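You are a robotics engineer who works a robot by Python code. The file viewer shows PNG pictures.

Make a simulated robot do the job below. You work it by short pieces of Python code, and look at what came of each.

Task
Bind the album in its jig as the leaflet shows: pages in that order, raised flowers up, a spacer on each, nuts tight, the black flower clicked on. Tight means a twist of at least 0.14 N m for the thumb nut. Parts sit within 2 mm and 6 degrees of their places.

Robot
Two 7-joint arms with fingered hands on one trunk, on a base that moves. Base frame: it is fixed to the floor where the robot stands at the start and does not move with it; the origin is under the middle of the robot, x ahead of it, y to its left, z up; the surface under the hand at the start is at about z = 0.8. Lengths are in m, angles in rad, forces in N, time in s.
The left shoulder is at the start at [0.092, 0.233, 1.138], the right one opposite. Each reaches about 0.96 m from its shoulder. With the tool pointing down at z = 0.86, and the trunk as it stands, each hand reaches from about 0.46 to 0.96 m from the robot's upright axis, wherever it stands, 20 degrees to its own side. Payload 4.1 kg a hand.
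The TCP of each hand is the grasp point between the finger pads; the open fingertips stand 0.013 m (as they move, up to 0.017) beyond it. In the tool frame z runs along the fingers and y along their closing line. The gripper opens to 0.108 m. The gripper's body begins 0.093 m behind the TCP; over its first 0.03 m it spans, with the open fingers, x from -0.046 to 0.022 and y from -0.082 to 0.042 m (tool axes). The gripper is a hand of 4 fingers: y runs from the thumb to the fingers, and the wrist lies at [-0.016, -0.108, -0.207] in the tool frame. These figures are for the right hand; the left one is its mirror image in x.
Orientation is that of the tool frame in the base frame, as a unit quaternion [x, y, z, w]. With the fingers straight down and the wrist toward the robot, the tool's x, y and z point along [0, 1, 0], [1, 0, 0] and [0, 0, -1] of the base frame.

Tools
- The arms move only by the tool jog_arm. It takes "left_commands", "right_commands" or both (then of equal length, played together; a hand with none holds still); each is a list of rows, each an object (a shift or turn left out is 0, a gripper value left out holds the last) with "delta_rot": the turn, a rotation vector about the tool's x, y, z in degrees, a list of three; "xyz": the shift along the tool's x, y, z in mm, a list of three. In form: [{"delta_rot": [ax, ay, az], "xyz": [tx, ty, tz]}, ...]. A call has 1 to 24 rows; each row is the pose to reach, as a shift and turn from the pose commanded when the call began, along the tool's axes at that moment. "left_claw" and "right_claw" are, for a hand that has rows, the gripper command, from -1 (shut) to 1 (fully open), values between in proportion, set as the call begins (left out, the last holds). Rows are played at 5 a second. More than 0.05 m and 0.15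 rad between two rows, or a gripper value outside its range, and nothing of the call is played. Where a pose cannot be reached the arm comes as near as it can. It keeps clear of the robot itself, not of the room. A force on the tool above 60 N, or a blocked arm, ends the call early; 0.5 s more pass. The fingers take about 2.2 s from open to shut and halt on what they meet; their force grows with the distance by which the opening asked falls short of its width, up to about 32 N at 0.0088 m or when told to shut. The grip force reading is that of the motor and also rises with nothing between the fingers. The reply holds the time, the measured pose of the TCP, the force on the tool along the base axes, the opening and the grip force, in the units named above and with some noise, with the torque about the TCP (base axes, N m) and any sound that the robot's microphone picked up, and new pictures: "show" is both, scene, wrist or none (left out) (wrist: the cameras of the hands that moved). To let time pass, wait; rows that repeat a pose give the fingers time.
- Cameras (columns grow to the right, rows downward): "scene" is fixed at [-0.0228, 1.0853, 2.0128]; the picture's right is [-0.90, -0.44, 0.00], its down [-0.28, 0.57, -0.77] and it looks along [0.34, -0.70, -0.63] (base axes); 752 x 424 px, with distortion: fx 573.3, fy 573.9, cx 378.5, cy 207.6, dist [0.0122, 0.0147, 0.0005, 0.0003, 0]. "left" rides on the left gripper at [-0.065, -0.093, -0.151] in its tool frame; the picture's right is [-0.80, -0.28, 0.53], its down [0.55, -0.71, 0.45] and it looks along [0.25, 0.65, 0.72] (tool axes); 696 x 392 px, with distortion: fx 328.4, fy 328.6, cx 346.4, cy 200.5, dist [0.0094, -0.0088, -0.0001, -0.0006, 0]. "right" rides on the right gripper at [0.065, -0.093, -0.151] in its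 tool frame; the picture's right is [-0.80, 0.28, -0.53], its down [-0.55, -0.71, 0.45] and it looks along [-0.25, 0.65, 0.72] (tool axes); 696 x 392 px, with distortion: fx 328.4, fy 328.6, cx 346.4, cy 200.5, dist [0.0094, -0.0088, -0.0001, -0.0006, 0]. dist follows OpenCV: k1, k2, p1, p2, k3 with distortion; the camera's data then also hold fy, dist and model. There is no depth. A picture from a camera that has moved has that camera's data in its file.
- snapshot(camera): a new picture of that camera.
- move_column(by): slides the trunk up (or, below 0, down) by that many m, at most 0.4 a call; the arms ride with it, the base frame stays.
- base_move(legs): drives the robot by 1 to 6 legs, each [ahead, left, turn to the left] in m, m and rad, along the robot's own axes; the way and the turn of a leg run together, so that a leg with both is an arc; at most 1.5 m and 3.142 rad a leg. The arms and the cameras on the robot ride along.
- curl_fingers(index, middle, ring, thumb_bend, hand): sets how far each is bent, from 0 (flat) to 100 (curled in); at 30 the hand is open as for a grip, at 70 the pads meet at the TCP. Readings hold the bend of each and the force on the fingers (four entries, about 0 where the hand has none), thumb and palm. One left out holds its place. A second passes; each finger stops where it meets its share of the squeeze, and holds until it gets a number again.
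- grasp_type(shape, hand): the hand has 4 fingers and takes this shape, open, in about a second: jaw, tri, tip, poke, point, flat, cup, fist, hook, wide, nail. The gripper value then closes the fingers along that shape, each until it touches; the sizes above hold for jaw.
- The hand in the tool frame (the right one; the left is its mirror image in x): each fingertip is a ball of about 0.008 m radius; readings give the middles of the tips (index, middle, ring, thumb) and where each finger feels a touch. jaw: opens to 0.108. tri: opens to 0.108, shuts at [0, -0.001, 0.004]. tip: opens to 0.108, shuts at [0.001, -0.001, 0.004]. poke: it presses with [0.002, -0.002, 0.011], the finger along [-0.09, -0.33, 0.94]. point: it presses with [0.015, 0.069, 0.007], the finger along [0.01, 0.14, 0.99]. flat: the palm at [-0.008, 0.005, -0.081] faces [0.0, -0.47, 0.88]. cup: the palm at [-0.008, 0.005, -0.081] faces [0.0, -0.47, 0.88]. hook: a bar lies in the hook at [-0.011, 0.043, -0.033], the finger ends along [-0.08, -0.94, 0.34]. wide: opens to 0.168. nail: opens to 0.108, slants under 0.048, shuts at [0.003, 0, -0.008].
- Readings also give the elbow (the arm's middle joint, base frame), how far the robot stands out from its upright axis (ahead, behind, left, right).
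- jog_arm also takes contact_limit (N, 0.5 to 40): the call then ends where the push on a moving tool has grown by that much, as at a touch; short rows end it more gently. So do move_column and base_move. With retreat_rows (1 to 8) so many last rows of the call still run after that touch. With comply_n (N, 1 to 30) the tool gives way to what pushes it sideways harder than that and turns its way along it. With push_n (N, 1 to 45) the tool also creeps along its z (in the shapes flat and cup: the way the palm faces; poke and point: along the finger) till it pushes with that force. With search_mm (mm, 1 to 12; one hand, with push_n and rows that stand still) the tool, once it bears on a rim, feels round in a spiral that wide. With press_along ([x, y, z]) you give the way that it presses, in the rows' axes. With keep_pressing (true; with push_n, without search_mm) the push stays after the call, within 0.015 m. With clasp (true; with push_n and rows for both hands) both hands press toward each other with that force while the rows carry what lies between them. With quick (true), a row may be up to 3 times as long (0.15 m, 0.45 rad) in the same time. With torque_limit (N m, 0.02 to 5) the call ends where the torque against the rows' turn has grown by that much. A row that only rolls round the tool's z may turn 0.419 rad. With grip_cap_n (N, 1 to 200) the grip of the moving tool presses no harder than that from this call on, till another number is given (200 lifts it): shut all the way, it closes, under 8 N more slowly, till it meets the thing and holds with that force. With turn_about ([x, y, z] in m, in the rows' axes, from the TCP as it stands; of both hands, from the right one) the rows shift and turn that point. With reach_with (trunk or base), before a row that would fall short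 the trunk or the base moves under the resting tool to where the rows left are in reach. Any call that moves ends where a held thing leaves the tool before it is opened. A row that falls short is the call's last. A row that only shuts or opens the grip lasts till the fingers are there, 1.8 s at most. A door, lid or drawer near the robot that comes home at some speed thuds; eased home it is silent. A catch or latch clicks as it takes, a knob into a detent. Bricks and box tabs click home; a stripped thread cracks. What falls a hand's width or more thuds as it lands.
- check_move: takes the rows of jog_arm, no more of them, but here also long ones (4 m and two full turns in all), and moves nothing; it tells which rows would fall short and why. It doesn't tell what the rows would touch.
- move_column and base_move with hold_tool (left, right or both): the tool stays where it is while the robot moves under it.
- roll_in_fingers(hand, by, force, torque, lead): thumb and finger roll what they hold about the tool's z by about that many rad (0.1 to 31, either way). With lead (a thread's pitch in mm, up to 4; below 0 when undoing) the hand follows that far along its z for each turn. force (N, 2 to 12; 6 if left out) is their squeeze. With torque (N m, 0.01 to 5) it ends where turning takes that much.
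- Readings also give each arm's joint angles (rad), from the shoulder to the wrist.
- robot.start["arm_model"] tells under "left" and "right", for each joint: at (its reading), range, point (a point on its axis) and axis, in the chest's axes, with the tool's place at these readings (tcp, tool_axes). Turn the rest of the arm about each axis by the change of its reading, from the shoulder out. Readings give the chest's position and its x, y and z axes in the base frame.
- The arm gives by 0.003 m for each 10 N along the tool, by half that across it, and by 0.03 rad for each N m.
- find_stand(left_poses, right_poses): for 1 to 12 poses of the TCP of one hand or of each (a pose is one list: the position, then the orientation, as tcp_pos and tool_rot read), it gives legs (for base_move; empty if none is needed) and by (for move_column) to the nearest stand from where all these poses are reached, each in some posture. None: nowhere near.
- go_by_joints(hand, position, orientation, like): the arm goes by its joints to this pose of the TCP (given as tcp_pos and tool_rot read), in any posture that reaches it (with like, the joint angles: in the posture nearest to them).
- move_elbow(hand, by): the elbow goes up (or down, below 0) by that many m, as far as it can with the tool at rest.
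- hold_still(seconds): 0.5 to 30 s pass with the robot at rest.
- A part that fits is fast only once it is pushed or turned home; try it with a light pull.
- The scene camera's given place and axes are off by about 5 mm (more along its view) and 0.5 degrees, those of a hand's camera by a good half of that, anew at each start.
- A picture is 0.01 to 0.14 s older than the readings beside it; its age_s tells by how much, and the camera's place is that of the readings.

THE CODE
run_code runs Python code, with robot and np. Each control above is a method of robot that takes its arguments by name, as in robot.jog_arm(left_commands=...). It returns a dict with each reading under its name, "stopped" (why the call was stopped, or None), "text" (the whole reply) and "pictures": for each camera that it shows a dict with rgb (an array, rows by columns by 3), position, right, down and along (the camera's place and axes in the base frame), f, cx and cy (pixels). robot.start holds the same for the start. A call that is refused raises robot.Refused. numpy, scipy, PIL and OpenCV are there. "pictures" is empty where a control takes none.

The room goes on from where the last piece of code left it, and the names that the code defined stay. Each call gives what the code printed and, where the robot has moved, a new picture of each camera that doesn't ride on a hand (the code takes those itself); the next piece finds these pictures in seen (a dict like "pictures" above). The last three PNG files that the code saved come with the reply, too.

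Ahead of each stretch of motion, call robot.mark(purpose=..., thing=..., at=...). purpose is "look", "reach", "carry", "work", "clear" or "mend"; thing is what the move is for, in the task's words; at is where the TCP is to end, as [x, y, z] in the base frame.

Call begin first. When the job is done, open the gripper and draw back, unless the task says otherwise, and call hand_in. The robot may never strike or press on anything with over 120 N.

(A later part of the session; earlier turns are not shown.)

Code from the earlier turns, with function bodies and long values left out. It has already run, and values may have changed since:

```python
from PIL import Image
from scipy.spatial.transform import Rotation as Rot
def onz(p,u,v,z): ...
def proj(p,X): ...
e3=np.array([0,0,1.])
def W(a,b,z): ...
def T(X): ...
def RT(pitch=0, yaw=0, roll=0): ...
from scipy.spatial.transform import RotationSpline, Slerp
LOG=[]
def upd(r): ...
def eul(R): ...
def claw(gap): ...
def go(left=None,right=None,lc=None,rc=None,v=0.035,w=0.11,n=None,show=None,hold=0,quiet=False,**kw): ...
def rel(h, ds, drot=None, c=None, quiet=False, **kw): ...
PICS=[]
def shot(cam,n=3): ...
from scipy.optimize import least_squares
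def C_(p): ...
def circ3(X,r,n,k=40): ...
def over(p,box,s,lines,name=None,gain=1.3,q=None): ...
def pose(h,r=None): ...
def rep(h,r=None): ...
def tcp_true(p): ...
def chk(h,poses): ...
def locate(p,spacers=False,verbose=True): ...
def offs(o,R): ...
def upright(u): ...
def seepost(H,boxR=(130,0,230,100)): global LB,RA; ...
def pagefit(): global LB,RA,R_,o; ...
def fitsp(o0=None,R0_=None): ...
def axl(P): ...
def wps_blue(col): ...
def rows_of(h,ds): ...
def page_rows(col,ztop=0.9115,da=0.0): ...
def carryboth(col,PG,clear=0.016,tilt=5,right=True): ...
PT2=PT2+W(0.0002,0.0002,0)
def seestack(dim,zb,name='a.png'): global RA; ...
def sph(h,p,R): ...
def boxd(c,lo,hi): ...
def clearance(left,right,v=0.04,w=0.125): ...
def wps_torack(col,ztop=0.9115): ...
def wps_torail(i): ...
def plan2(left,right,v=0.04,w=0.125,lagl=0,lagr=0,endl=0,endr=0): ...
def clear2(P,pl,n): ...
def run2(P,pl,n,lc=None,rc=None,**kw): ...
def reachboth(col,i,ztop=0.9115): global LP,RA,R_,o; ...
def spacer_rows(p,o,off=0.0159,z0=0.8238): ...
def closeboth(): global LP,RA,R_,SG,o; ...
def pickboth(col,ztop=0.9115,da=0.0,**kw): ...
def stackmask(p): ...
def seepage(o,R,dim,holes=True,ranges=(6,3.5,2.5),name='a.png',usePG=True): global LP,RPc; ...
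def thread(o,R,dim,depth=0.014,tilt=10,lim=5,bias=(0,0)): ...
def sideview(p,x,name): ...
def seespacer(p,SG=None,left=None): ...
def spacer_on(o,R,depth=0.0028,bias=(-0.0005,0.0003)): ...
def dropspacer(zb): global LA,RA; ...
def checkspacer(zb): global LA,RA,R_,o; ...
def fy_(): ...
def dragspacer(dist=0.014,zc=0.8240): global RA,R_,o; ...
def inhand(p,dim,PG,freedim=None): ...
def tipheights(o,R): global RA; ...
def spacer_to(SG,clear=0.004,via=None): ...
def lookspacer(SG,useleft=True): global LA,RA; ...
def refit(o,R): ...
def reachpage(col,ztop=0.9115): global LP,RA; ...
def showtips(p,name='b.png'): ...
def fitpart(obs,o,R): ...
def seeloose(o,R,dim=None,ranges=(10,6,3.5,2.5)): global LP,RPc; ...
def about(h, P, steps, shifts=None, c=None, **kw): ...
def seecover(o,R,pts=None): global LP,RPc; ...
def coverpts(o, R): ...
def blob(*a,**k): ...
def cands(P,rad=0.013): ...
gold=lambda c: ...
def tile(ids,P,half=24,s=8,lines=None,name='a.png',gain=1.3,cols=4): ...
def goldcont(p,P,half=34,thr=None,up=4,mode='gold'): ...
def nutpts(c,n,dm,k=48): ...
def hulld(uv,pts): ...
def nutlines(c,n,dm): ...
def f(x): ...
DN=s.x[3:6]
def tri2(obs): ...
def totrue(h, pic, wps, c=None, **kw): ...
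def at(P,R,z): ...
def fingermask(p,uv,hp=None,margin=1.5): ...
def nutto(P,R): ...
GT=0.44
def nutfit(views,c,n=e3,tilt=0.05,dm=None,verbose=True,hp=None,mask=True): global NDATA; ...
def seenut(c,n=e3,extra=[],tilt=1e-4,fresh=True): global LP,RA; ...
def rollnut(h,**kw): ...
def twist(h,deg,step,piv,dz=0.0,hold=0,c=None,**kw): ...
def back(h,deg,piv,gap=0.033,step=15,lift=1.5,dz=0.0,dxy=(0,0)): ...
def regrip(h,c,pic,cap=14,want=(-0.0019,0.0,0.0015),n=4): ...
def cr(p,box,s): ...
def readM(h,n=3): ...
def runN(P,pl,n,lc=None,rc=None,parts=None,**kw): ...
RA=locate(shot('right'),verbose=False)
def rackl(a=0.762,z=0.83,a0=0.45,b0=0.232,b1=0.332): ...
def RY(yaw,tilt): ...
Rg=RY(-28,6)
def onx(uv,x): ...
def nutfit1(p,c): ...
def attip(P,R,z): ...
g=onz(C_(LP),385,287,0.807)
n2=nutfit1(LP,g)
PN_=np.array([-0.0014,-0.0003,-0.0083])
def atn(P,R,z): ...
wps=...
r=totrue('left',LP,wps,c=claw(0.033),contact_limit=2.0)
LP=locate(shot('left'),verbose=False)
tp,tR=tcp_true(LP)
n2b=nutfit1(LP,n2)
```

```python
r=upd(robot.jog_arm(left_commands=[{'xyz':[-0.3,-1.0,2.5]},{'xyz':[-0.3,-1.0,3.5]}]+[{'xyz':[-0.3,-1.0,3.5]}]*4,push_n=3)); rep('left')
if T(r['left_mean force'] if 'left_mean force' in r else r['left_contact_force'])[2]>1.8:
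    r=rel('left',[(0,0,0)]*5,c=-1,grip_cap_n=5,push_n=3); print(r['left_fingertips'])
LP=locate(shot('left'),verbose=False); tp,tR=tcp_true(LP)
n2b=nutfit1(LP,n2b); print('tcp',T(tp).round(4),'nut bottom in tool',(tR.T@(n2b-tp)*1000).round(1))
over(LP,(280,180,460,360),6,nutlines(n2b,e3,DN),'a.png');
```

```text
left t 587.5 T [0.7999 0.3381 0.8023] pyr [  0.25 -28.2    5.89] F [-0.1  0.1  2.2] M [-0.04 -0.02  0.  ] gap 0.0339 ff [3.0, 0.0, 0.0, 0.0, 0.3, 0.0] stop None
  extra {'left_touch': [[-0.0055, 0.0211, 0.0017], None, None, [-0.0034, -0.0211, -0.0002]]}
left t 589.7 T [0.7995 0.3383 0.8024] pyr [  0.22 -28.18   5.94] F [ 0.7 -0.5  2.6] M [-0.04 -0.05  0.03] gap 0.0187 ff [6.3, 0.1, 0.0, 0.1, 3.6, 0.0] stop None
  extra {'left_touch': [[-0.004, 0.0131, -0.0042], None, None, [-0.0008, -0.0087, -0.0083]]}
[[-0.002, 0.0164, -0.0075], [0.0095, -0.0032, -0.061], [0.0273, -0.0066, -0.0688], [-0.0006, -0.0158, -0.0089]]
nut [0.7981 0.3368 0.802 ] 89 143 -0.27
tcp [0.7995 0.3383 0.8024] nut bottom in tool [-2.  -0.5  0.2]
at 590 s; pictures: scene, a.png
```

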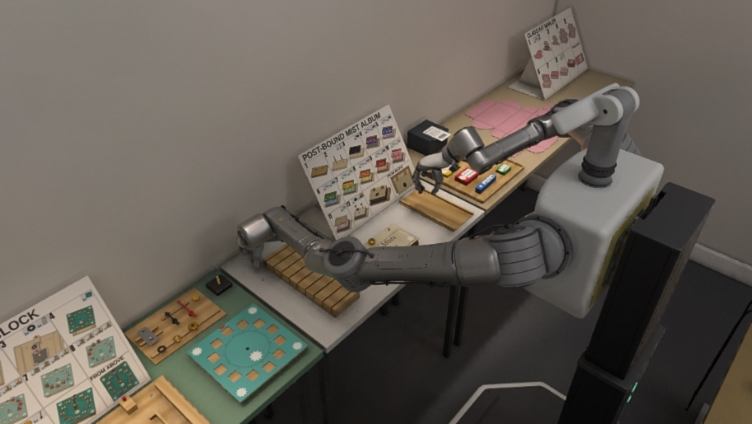

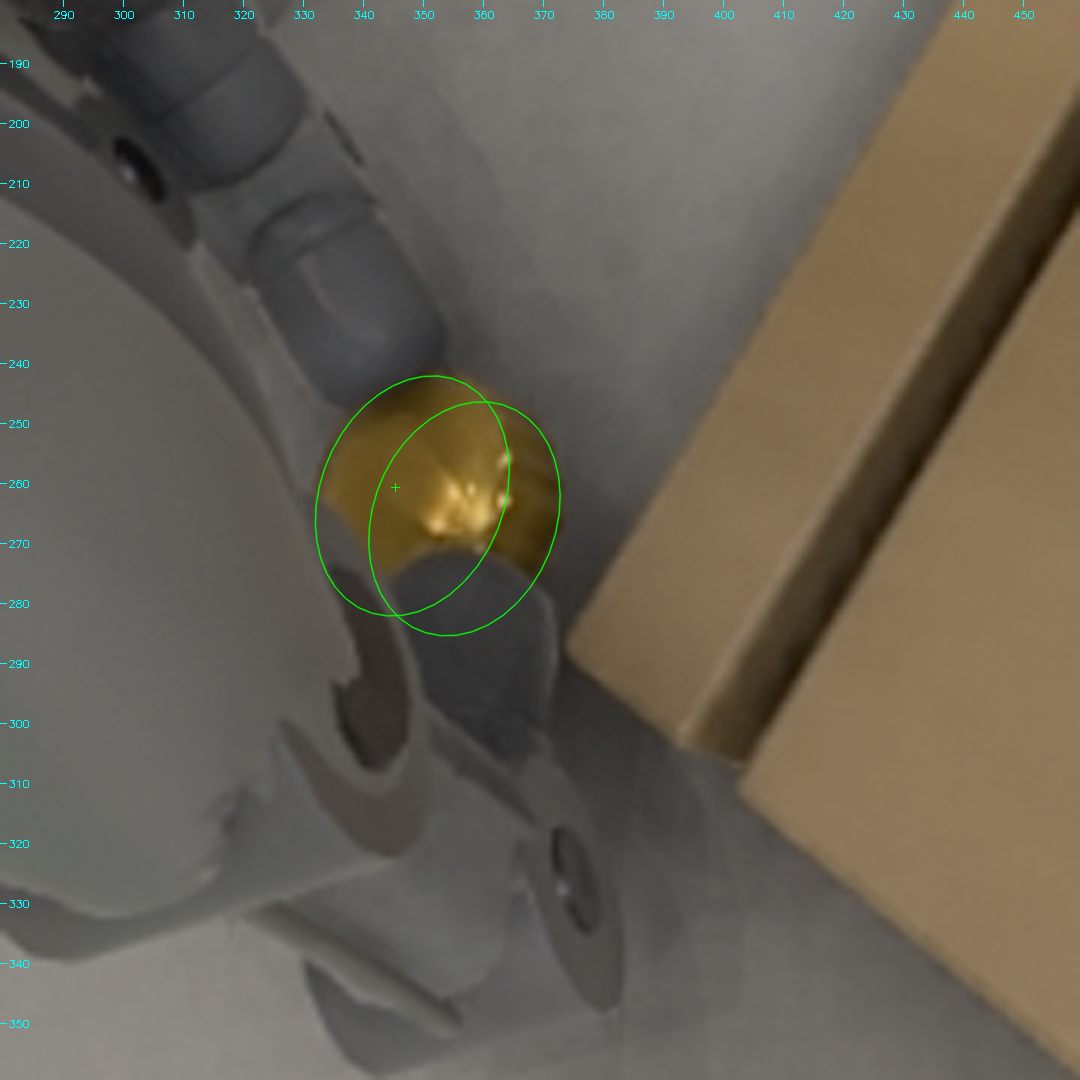

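```python
NG2=tR.T@(n2b-tp); NA2=tR.T@e3
robot.mark(purpose='carry',thing='second thumb nut',at=[float(v) for v in W(0.548,0.0055,0.867)])
r=rel('left',[(0,0,0.004),(0,0,0.011),(0,0,0.019),(0,0,0.028),(-0.001,0,0.038),(-0.004,-0.001,0.048),(-0.010,-0.003,0.057)])
print(r['left_fingertips'])
LP=locate(shot('left'),verbose=False); q=C_(LP); tp,tR=tcp_true(LP)
over(LP,(300,210,430,340),8,nutlines(tp+tR@NG2,tR@NA2,DN),'a.png');
```

```text
left t 591.0 T [0.7992 0.3379 0.8205] pyr [  0.2  -28.01   6.02] F [ 0.9 -0.1  0.5] M [0.01 0.03 0.  ] gap 0.0052 ff [0.1, 0.0, 0.0, 0.0, 0.1, 0.0] stop stopped in row 5 (left hand): the held thing left the tool; the commanded pose is now the measured one
  extra {'stopped in row 5 (left hand)': 'the held thing left the tool; the commanded pose is now the measured one'}
[[-0.0021, 0.0119, -0.0071], [0.0096, -0.0034, -0.0521], [0.0268, -0.0081, -0.0609], [-0.0021, -0.0089, -0.0091]]
at 591 s; pictures: scene, a.png
```

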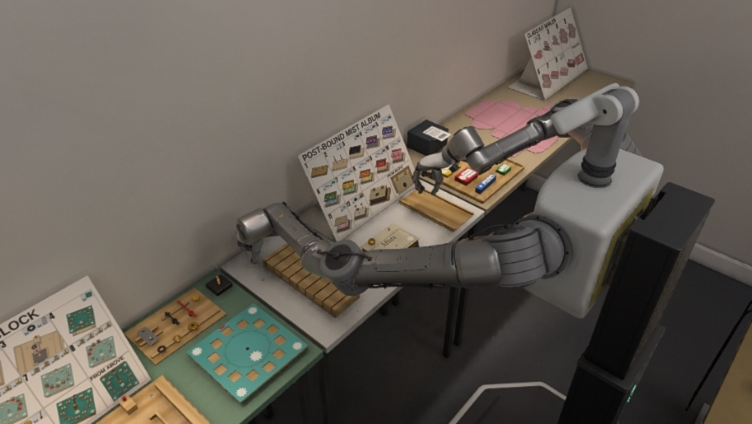

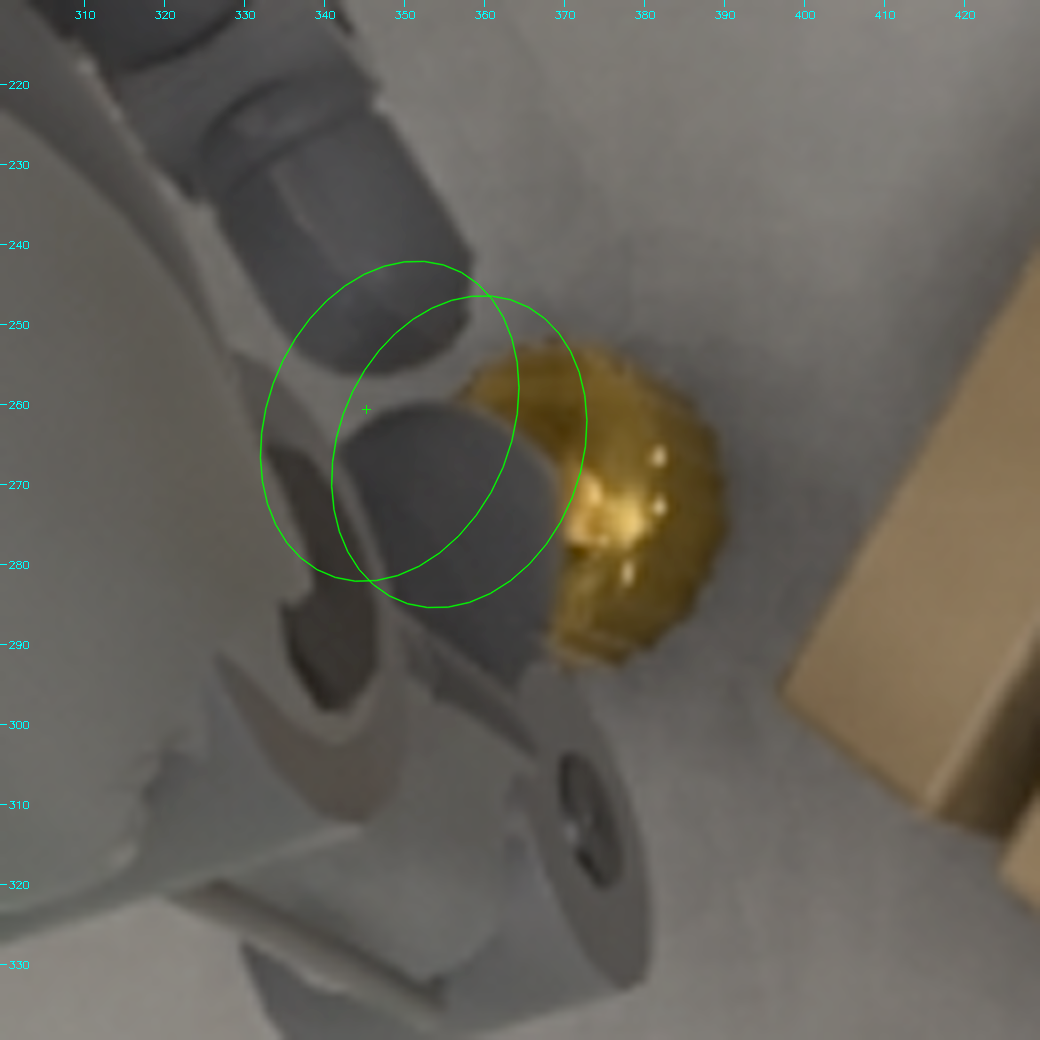

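```python
for l in LOG:
    if 'left_tcp_pos' in l and (409<l['t']<428 or l['t']>585):
        p,R=pose('left',l); print(l['t'],T(p).round(4),eul(R),l['left_finger_gap'],l['left_finger forces'],l['left_fingertips'][0],l['left_fingertips'][3],[x for x in (l.get('left_touch') or []) if x],T(l.get('left_mean force',l['left_contact_force'])).round(1))
```

```text
409.9 [0.4252 0.0755 0.8969] [ 81.35 -11.    -4.85] 0.1056 [0.1, 0.1, 0.1, 0.1, 0.0, 0.0] [-0.001, 0.0612, 0.0036] [0.007, -0.0589, 0.0013] [] [ 0.4  0.  -0.2]
413.0 [0.6136 0.1301 0.8451] [ 0.06 -8.21  0.1 ] 0.035 [0.0, 0.0, 0.0, 0.0, 0.0, 0.1] [-0.0009, 0.0249, 0.0037] [0.0026, -0.0259, 0.0035] [] [-0.3  0.6  0.2]
413.9 [0.6137 0.13   0.8449] [ 0.22 -8.21  0.13] 0.1032 [0.1, 0.0, 0.1, 0.0, 0.0, 0.1] [0.0, 0.0597, 0.0038] [0.0069, -0.0602, 0.0013] [] [-0.6  0.6 -0.6]
417.9 [0.6197 0.1287 0.8324] [ 0.22 -8.21  0.13] 0.0329 [0.1, 0.0, 0.1, 0.1, 0.0, 0.0] [-0.0018, 0.0243, -0.0087] [-0.0001, -0.0253, -0.0087] [] [0.7 0.2 0.7]
419.7 [0.6183 0.1307 0.8045] [ -0.11 -31.98   0.04] 0.0329 [0.1, 0.0, 0.0, 0.0, 0.0, 0.0] [-0.0018, 0.0243, -0.0087] [-0.0001, -0.0253, -0.0087] [] [ 0.9 -0.2 -0.7]
420.8 [0.6209 0.1306 0.8013] [ -0.   -31.84   0.  ] 0.0336 [3.6, 0.1, 0.0, 0.0, 0.8, 0.1] [-0.0009, 0.0225, -0.008] [-0.0001, -0.0253, -0.0087] [[-0.005, 0.0207, -0.0001], [-0.0049, -0.0202, -0.0002]] [-0.1  0.1  3.9]
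422.3 [0.6208 0.1308 0.8015] [ -0.11 -31.84   0.04] 0.0194 [6.3, 0.1, 0.0, 0.0, 3.6, 0.0] [-0.0029, 0.0173, -0.0081] [-0.0004, -0.0165, -0.0096] [[-0.0032, 0.0128, -0.0039], [-0.0008, -0.0103, -0.0082]] [ 1.  -0.4  3.2]
423.1 [0.6195 0.1313 0.8126] [ -0.11 -31.84   0.04] 0.0187 [3.5, 0.0, 0.0, 0.0, 3.3, 0.0] [-0.0029, 0.0173, -0.0081] [-0.0004, -0.0165, -0.0096] [[-0.0014, 0.0122, -0.0082], [-0.0025, -0.0099, -0.008]] [-0.4  0.5 -0.1]
424.8 [0.5499 0.0875 0.8647] [ -0.13 -31.98  -0.32] 0.0188 [3.7, 0.0, 0.0, 0.0, 3.7, 0.0] [-0.0029, 0.0173, -0.0081] [-0.0016, -0.0171, -0.0085] [[-0.0006, 0.0108, -0.0084], [-0.0023, -0.01, -0.0082]] [ 0.1 -0.2 -0.2]
426.1 [0.5497 0.0874 0.8611] [ -0.27 -31.98  -0.38] 0.0174 [3.6, 0.0, 0.0, 0.0, 3.9, 0.1] [-0.0029, 0.0173, -0.0081] [-0.0016, -0.0171, -0.0085] [[-0.0011, 0.0104, -0.0078], [-0.0018, -0.01, -0.0069]] [-0.4 -0.4  0.4]
427.4 [0.5504 0.0885 0.8583] [ -0.27 -31.98  -0.38] 0.0175 [4.5, 0.0, 0.1, 0.0, 4.7, 0.0] [-0.0029, 0.0173, -0.0081] [-0.001, -0.0156, -0.0087] [[-0.0012, 0.011, -0.008], [-0.0023, -0.0102, -0.008]] [-0.4  0.2  0.5]
586.1 [0.7992 0.3388 0.806 ] [  0.22 -28.18   6.02] 0.034 [0.0, 0.0, 0.0, 0.0, 0.1, 0.1] [-0.0014, 0.0234, -0.0081] [0.0015, -0.0252, -0.0088] [] [0.1 0.  0. ]
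587.5 [0.8002 0.3377 0.8011] [  0.28 -28.18   5.87] 0.0339 [3.0, 0.0, 0.0, 0.0, 0.3, 0.0] [-0.0014, 0.0234, -0.0081] [0.0015, -0.0252, -0.0088] [[-0.0055, 0.0211, 0.0017], [-0.0034, -0.0211, -0.0002]] [-0.1  0.1  2.2]
589.7 [0.7998 0.3379 0.8012] [  0.28 -28.18   5.87] 0.0187 [6.3, 0.1, 0.0, 0.1, 3.6, 0.0] [-0.002, 0.0164, -0.0075] [-0.0006, -0.0158, -0.0089] [[-0.004, 0.0131, -0.0042], [-0.0008, -0.0087, -0.0083]] [ 0.7 -0.5  2.6]
591.0 [0.7994 0.3382 0.8193] [ -0.03 -28.19   6.01] 0.0052 [0.1, 0.0, 0.0, 0.0, 0.1, 0.0] [-0.0021, 0.0119, -0.0071] [-0.0021, -0.0089, -0.0091] [] [ 0.9 -0.1  0.5]
at 591 s; pictures: none, as the robot has not moved
```

```python
g=onz(C_(LP),372,273,0.807); g[2]=0.802
ct=goldcont(LP,g+e3*0.005,half=40,thr=GT); 
cc,_=nutfit([LP],g,e3,1e-4); 
qq=C_(LP); m=fingermask(LP,ct,None)
s=least_squares(lambda x: hulld(proj(qq,nutpts(g+np.r_[x,0],e3,DN)),ct[m])+0.25,np.zeros(2),loss='cauchy',f_scale=0.6,x_scale=.001); n2=g+np.r_[s.x,0]; print('nut',T(n2).round(4))
for yaw in (-20,-22,-24,-26,-28):
    for tl in (0,2):
        R=RT(2.5,yaw,0)@Rot.from_rotvec([0,np.radians(tl),0]).as_matrix()
        print(yaw,tl,chk('left',[atn(n2,R,0.82),atn(n2,R,0.808)])[:110].split('\n')[0])
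```

```text
nut [0.8008 0.3374 0.798 ] axis [-0. -0.] inl [(78, 92)]
nut [0.798  0.3371 0.802 ]
-20 0 every row is in reach
-20 2 every row is in reach
-22 0 every row is in reach
-22 2 every row is in reach
-24 0 every row is in reach
-24 2 every row is in reach
-26 0 every row is in reach
-26 2 every row is in reach
-28 0 every row is in reach
-28 2 every row is in reach
at 591 s; pictures: scene
```

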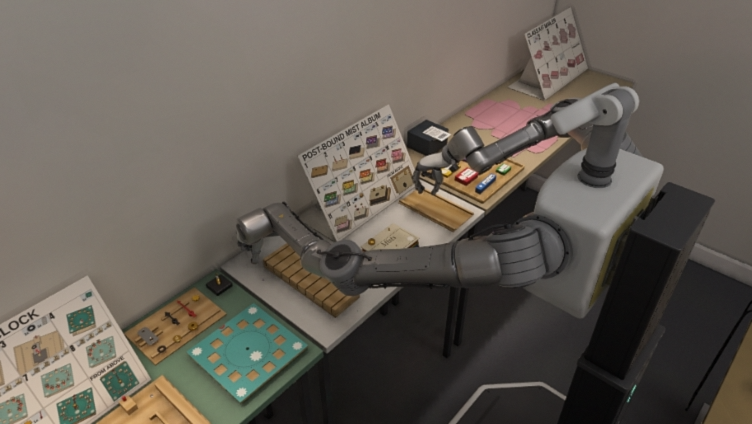

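```python
Rg=RT(2.5,-25,0)
robot.mark(purpose='mend',thing='second thumb nut',at=[float(v) for v in n2])
tp,tR=tcp_true(LP); sl=Slerp([0,1],Rot.from_matrix(np.array([tR,Rg])))
wps=[atn(n2,sl(s_).as_matrix(),z) for s_,z in ((0.3,0.829),(0.65,0.828),(1,0.826),(1,0.821),(1,0.817),(1,0.815))]
r=totrue('left',LP,wps,c=claw(0.032),contact_limit=2.0)
LP=locate(shot('left'),verbose=False); tp,tR=tcp_true(LP)
n2b=nutfit1(LP,n2); d_=(tR.T@(n2b+e3*0.008-tp)); print('tcp',T(tp).round(4),'nut rim in tool',(d_*1000).round(1),r['left_fingertips'])
over(LP,(280,180,460,360),6,nutlines(n2b,e3,DN),'a.png');
```

```text
left t 592.7 T [0.8    0.3392 0.8062] pyr [  2.5  -25.07   0.  ] F [0.2 1.5 0.8] M [ 0.01  0.01 -0.01] gap 0.031 ff [0.1, 0.1, 0.1, 0.1, 0.0, 0.0] stop None
nut [0.7976 0.3371 0.802 ] 114 158 -0.33
tcp [0.8    0.3392 0.8062] nut rim in tool [-2.9 -1.1 -3.8] [[-0.0008, 0.0245, -0.007], [0.0095, -0.0033, -0.0506], [0.0268, -0.0081, -0.0609], [0.0004, -0.0243, -0.0085]]
at 593 s; pictures: scene, a.png
```

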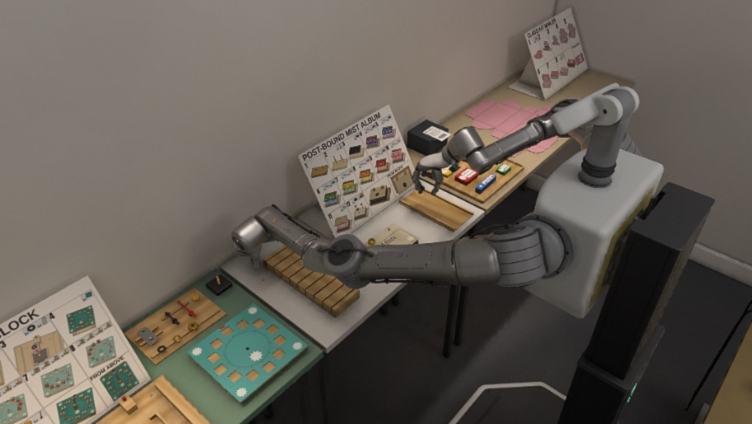

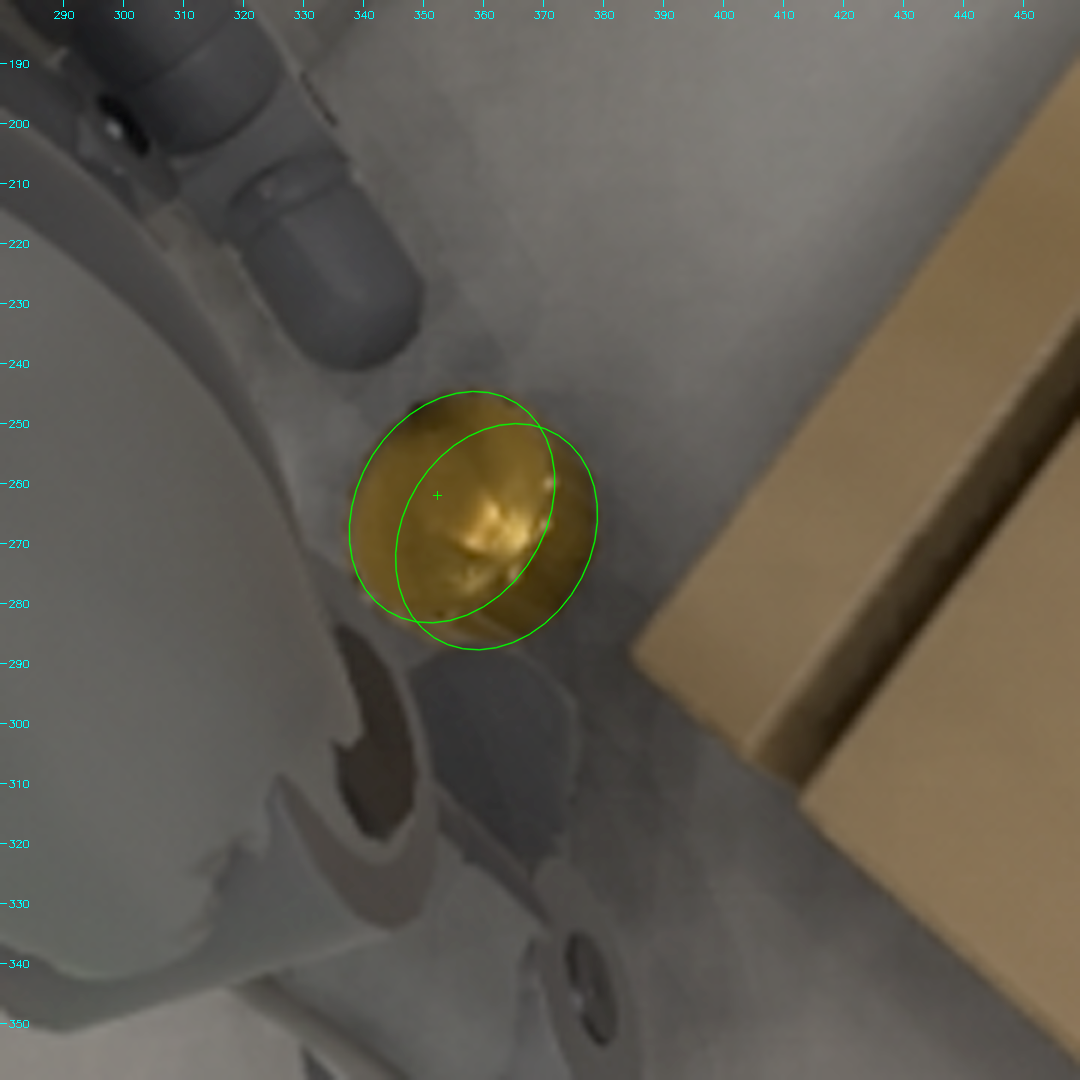

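```python
r=upd(robot.jog_arm(left_commands=[{'xyz':[-1.3,-1.0,1.5]},{'xyz':[-1.3,-1.0,2.5]}]+[{'xyz':[-1.3,-1.0,2.5]}]*4,push_n=4)); rep('left'); print(r['left_fingertips'])
if T(r['left_mean force'] if 'left_mean force' in r else r['left_contact_force'])[2]>1.8:
    r=rel('left',[(0,0,0)]*5,c=-1,grip_cap_n=5,push_n=4); print(r['left_fingertips'])
LP=locate(shot('left'),verbose=False); tp,tR=tcp_true(LP)
n2b=nutfit1(LP,n2b); print('tcp',T(tp).round(4),'nut bottom in tool',(tR.T@(n2b-tp)*1000).round(1))
over(LP,(280,180,460,360),6,nutlines(n2b,e3,DN),'a.png');
```

```text
left t 594.1 T [0.7995 0.3379 0.8017] pyr [  2.43 -25.15   0.15] F [-0.   0.   3.5] M [ 0.03  0.1  -0.02] gap 0.0317 ff [0.0, 0.1, 0.0, 0.0, 4.6, 0.0] stop None
  extra {'left_touch': [None, None, None, [-0.0049, -0.0199, 0.0006]]}
[[-0.0008, 0.0245, -0.007], [0.0095, -0.0033, -0.0506], [0.0268, -0.0081, -0.0609], [0.0004, -0.0243, -0.0085]]
left t 595.6 T [0.7997 0.3377 0.8015] pyr [  2.49 -25.06   0.22] F [-0.   0.4  3.7] M [-0.03  0.    0.01] gap 0.019 ff [5.8, 0.0, 0.0, 0.1, 4.4, 0.0] stop None
  extra {'left_touch': [[-0.0026, 0.0106, -0.0055], None, None, [-0.0015, -0.0122, -0.0083]]}
[[-0.0022, 0.0153, -0.0077], [0.0096, -0.0037, -0.0569], [0.0274, -0.0078, -0.0654], [-0.0006, -0.0183, -0.0093]]
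nut [0.7961 0.3369 0.802 ] 86 149 -0.36
tcp [0.7997 0.3377 0.8015] nut bottom in tool [-2.3 -2.9 -0.6]
at 596 s; pictures: scene, a.png
```

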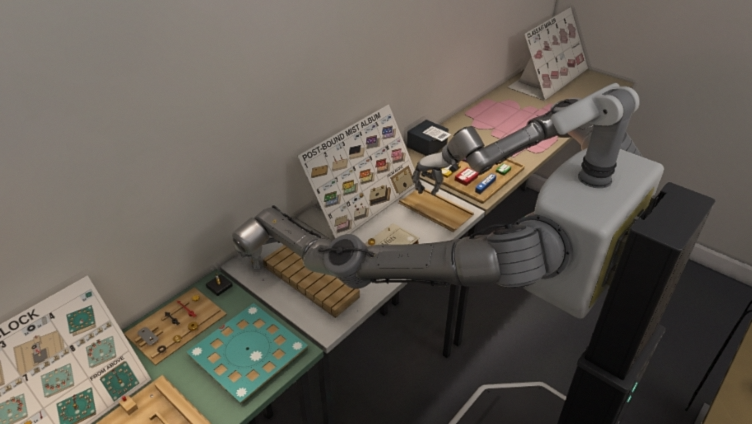

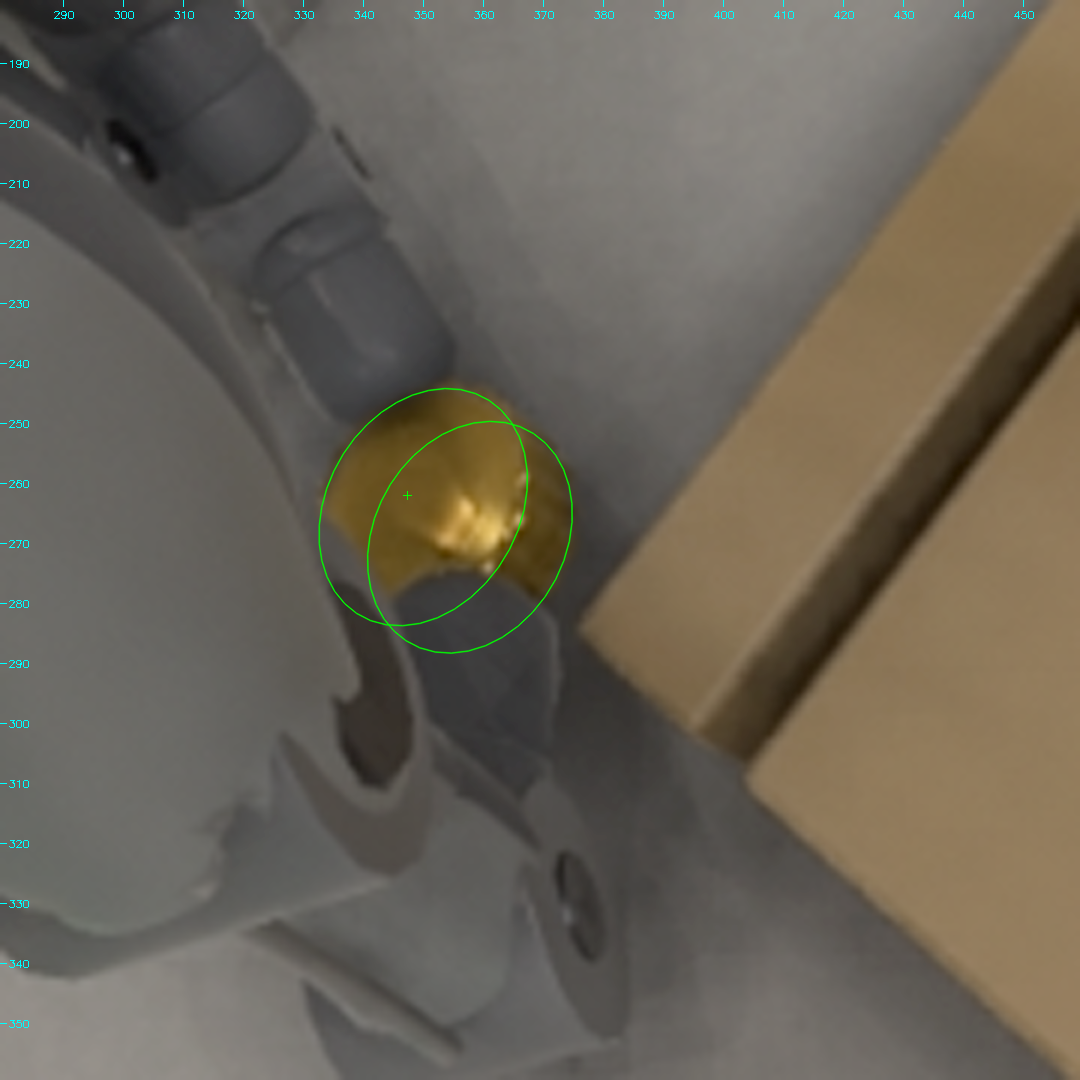

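```python
NG2=tR.T@(n2b-tp); NA2=tR.T@e3
robot.mark(purpose='carry',thing='second thumb nut',at=[float(v) for v in W(0.548,0.0055,0.867)])
r=rel('left',[(0,0,0.0015),(0,0,0.004),(0,0,0.008),(0,0,0.014),(0,0,0.021),(0,0,0.029),(-0.001,0,0.037),(-0.004,-0.001,0.046),(-0.010,-0.003,0.055)])
print(r['left_fingertips'])
LP=locate(shot('left'),verbose=False); q=C_(LP); tp,tR=tcp_true(LP)
over(LP,(300,210,430,340),8,nutlines(tp+tR@NG2,tR@NA2,DN),'a.png');
```

```text
left t 598.6 T [0.7882 0.3354 0.8541] pyr [  2.44 -25.16   0.08] F [ 0.3  0.4 -1. ] M [-0.    0.01 -0.01] gap 0.0184 ff [3.6, 0.1, 0.0, 0.0, 3.6, 0.1] stop None
  extra {'left_touch': [[-0.0016, 0.0103, -0.008], None, None, [-0.0013, -0.0106, -0.0093]]}
[[-0.0022, 0.0153, -0.0077], [0.0098, -0.0029, -0.0603], [0.0272, -0.0065, -0.0697], [-0.0006, -0.0183, -0.0093]]
at 599 s; pictures: scene, a.png
```

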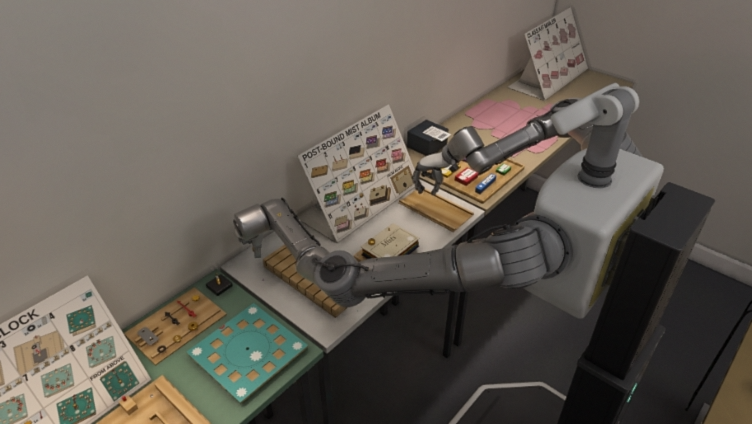

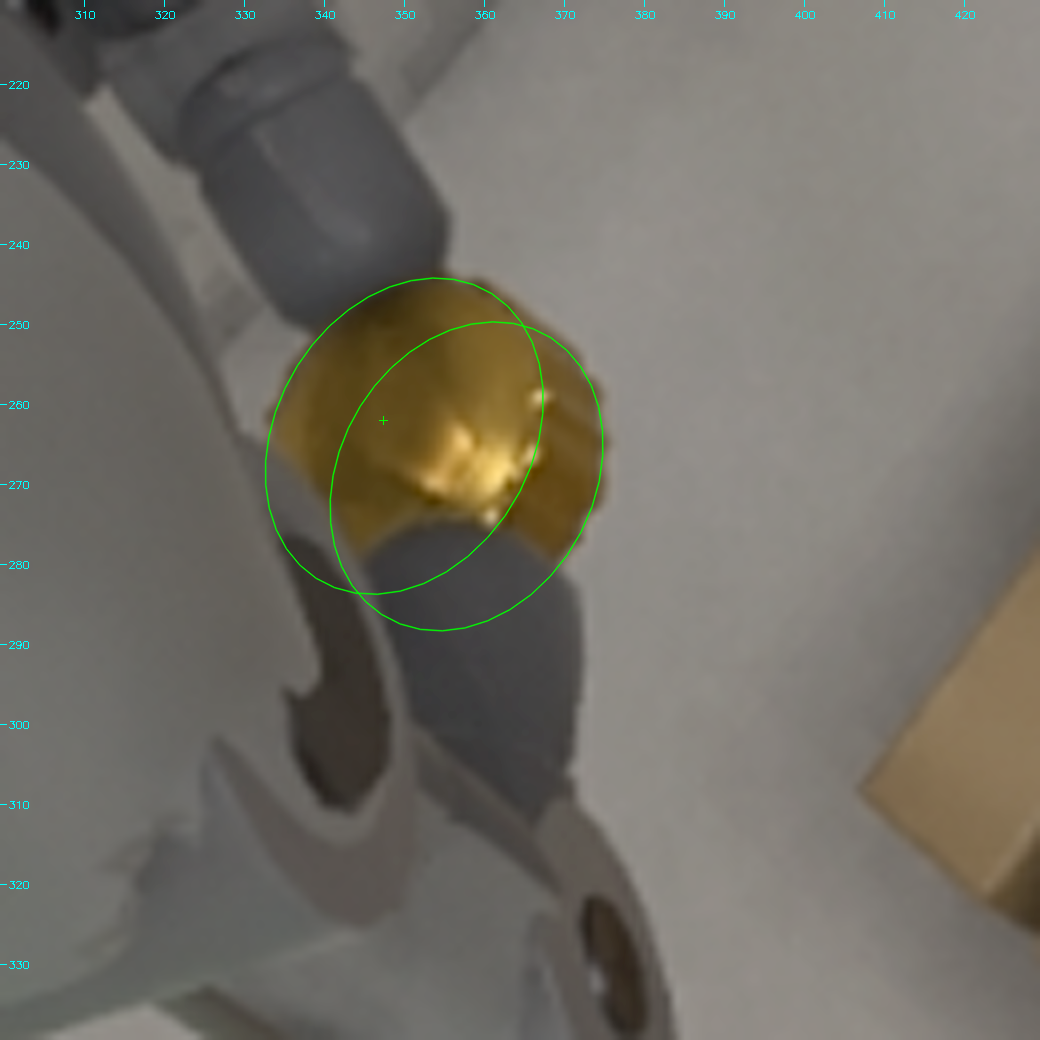

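```python
NG2=NG2+np.array([0,0.0003,0.0003])
def nut2to(P,R): return (P-R@NG2,R)
Rn=RT(2.5,-32,0)
wps=[(W(0.72,0.29,0.872),RT(2.5,-27,0)),(W(0.61,0.15,0.884),Rn),(W(0.556,0.035,0.881),Rn),nut2to(W(0.5478,0.0057,0.8685),Rn)]
P,pl,n=plan2(wps,[pose('right')],v=0.035,w=0.1); print(n); clear2(P,pl,n)
r=go(left=wps,v=0.033,w=0.1)
tp,tR=pose('left')
c2,a2=seenut(tp+tR@NG2,tR@NA2,extra=[(circ3(PT2,.0025,e3),(255,0,0))],tilt=0.03)
showtips(RA)
```

```text
14
[[438 412 386 359 331 302 274 245 216 186 156 126  96  85]
 [ -4 -28 -24 -28 -28 -26 -14   2  28  52  74  99 124 133]
 [169 169 169 169 169 146 114  83  52  23   7   5  -1  -8]]
left t 602.6 T [0.5522 0.0051 0.8692] pyr [  2.61 -31.97  -0.12] F [-0.8  0.4 -0.1] M [-0.02  0.01  0.  ] gap 0.0184 ff [3.5, 0.1, 0.0, 0.0, 3.6, 0.0] stop None
  extra {'left_touch': [[-0.002, 0.0096, -0.0087], None, None, [-0.0011, -0.011, -0.0086]]}
nut [0.5504 0.0055 0.8669] axis [-17.3 -14. ] inl [(42, 106), (98, 142)]
in tool [-0.  -1.6  2.6] [-21.2  -4.8] tcp [0.5517 0.0048 0.8695]
Traceback (most recent call last):
  File "code334", line 9, in <module>
    showtips(RA)
    ~~~~~~~~^^^^
  File "code227", line 5, in showtips
    ims.append(over(p,(u-14,v-12,u+14,v+20),22,[(circ3(P,.0018,e3),(255,0,0)),(np.array([P,P+W(0.002,0,0)]),(0,255,0)),(np.array([P,P+W(0,0.002,0)]),(0,0,255))]))
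               ~~~~^^^^^^^^^^^^^^^^^^^^^^^^^^^^^^^^^^^^^^^^^^^^^^^^^^^^^^^^^^^^^^^^^^^^^^^^^^^^^^^^^^^^^^^^^^^^^^^^^^^^^^^^^^^^^^^^^^^^^^^^^^^^^^^^^^^^^^^^^^^^^^
  File "code10", line 7, in over
    im=crop(p,*box,s,None,gain=gain); q=q or C_(p)
  File "code2", line 52, in crop
    im=cv2.resize(im,None,fx=s,fy=s,interpolation=cv2.INTER_CUBIC).copy()
       ~~~~~~~~~~^^^^^^^^^^^^^^^^^^^^^^^^^^^^^^^^^^^^^^^^^^^^^^^^^
cv2.error: OpenCV(4.12.0) /io/opencv/modules/imgproc/src/resize.cpp:4208: error: (-215:Assertion failed) !ssize.empty() in function 'resize'
at 603 s; pictures: scene, a.png
```

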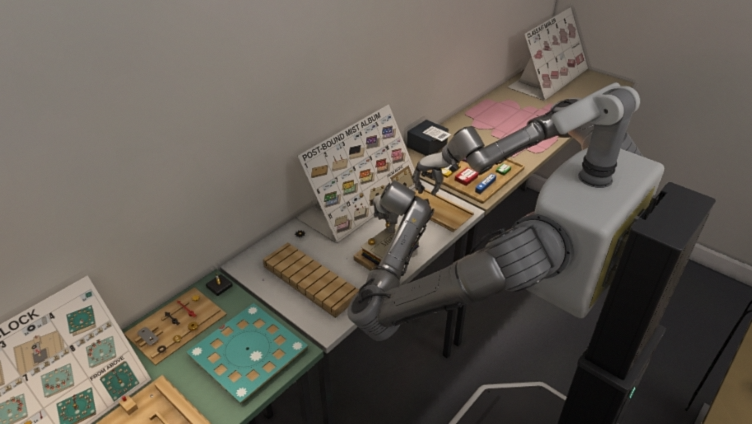

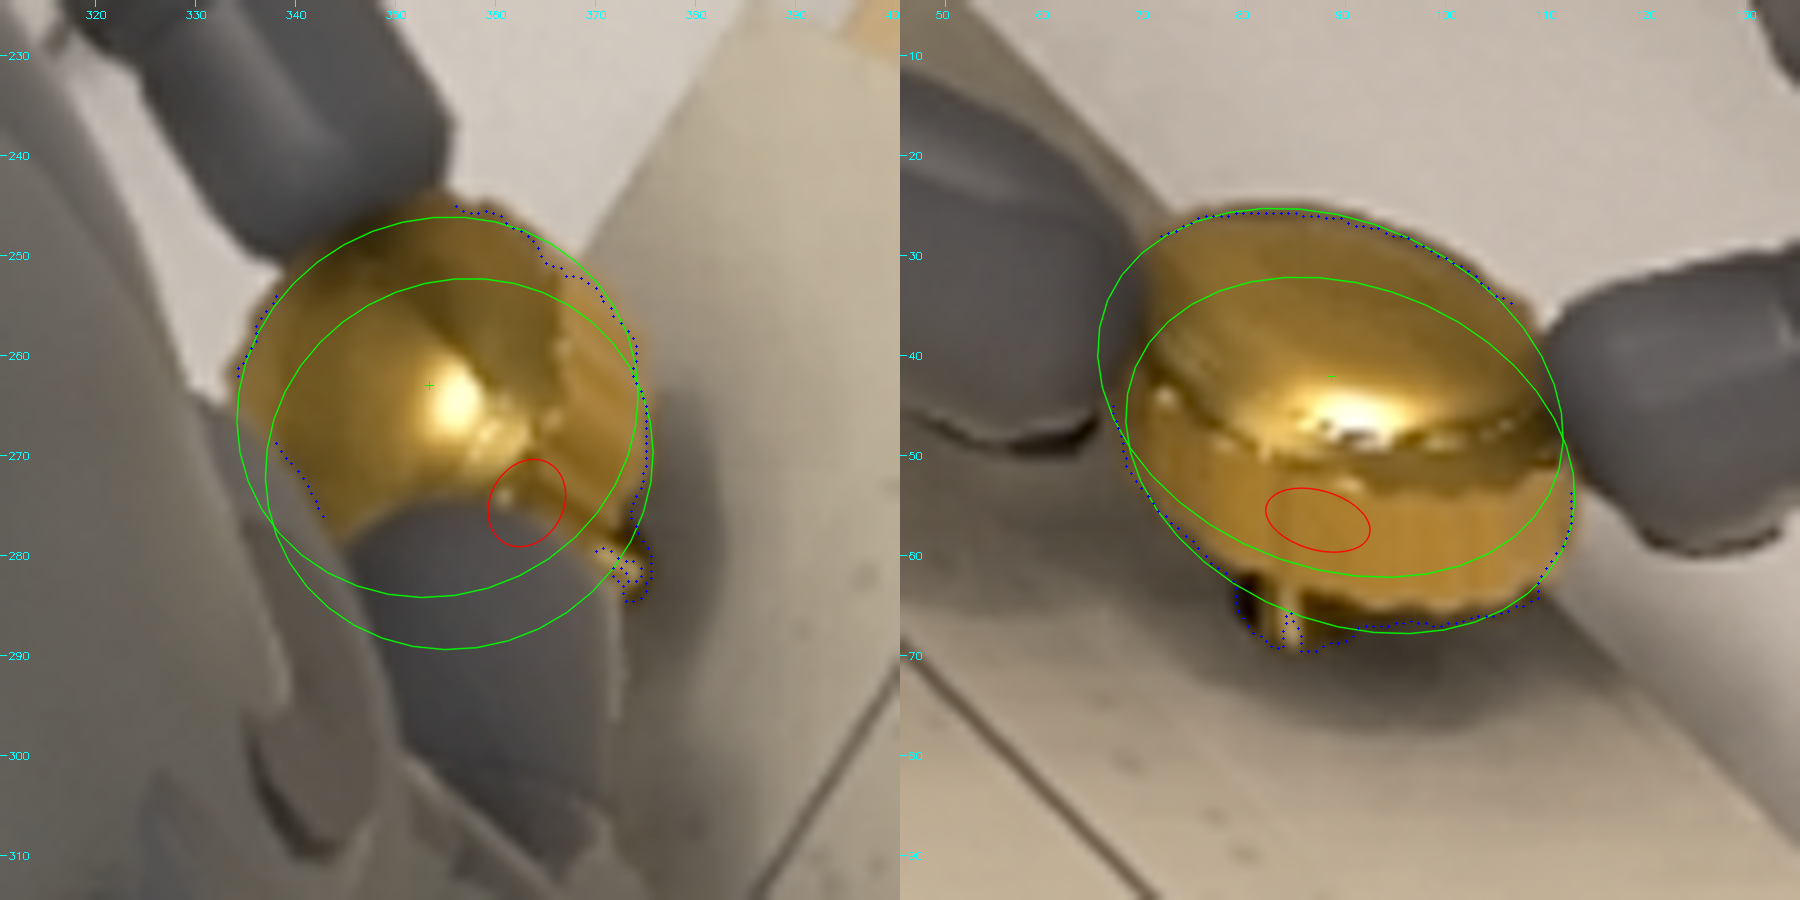

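```python
tp,tR=tcp_true(LP)
c2,a2=seenut(tp+tR@NG2,e3,extra=[(circ3(PT2,.0025,e3),(255,0,0))],tilt=1e-4,fresh=False)
ims=[]
for i in (398,391):
    p=PICS[i]; u,v=np.round(proj(C_(p),PT2)[0]).astype(int); print(i,p['cam'],p['rd']['t'])
    ims.append(over(p,(u-14,v-12,u+14,v+20),26,[(circ3(PT2,.0018,e3),(255,0,0)),(circ3(PT2-e3*0.0073,.0025,e3),(255,255,0)),(np.array([PT2,PT2+W(0.002,0,0)]),(0,255,0)),(np.array([PT2,PT2+W(0,0.002,0)]),(0,0,255))]))
Image.fromarray(np.hstack(ims)).save('b.png')
print([(p['id'],p['cam'],p['rd']['t']) for p in PICS[386:400]])
```

```text
nut [0.5491 0.0044 0.8679] axis [-0. -0.] inl [(47, 106), (57, 142)]
in tool [-1.7 -2.   1.5] [-0.1  2.7] tcp [0.5517 0.0048 0.8695]
398 right 569.0
391 right 541.9
[(386, 'left', 529.6), (387, 'right', 529.6), (388, 'left', 534.0), (389, 'right', 534.0), (390, 'left', 541.9), (391, 'right', 541.9), (392, 'left', 547.8), (393, 'left', 552.5), (394, 'right', 552.5), (395, 'left', 557.1), (396, 'right', 557.1), (397, 'left', 569.0), (398, 'right', 569.0), (399, 'scene', 569.0)]
at 603 s; pictures: a.png, b.png
```

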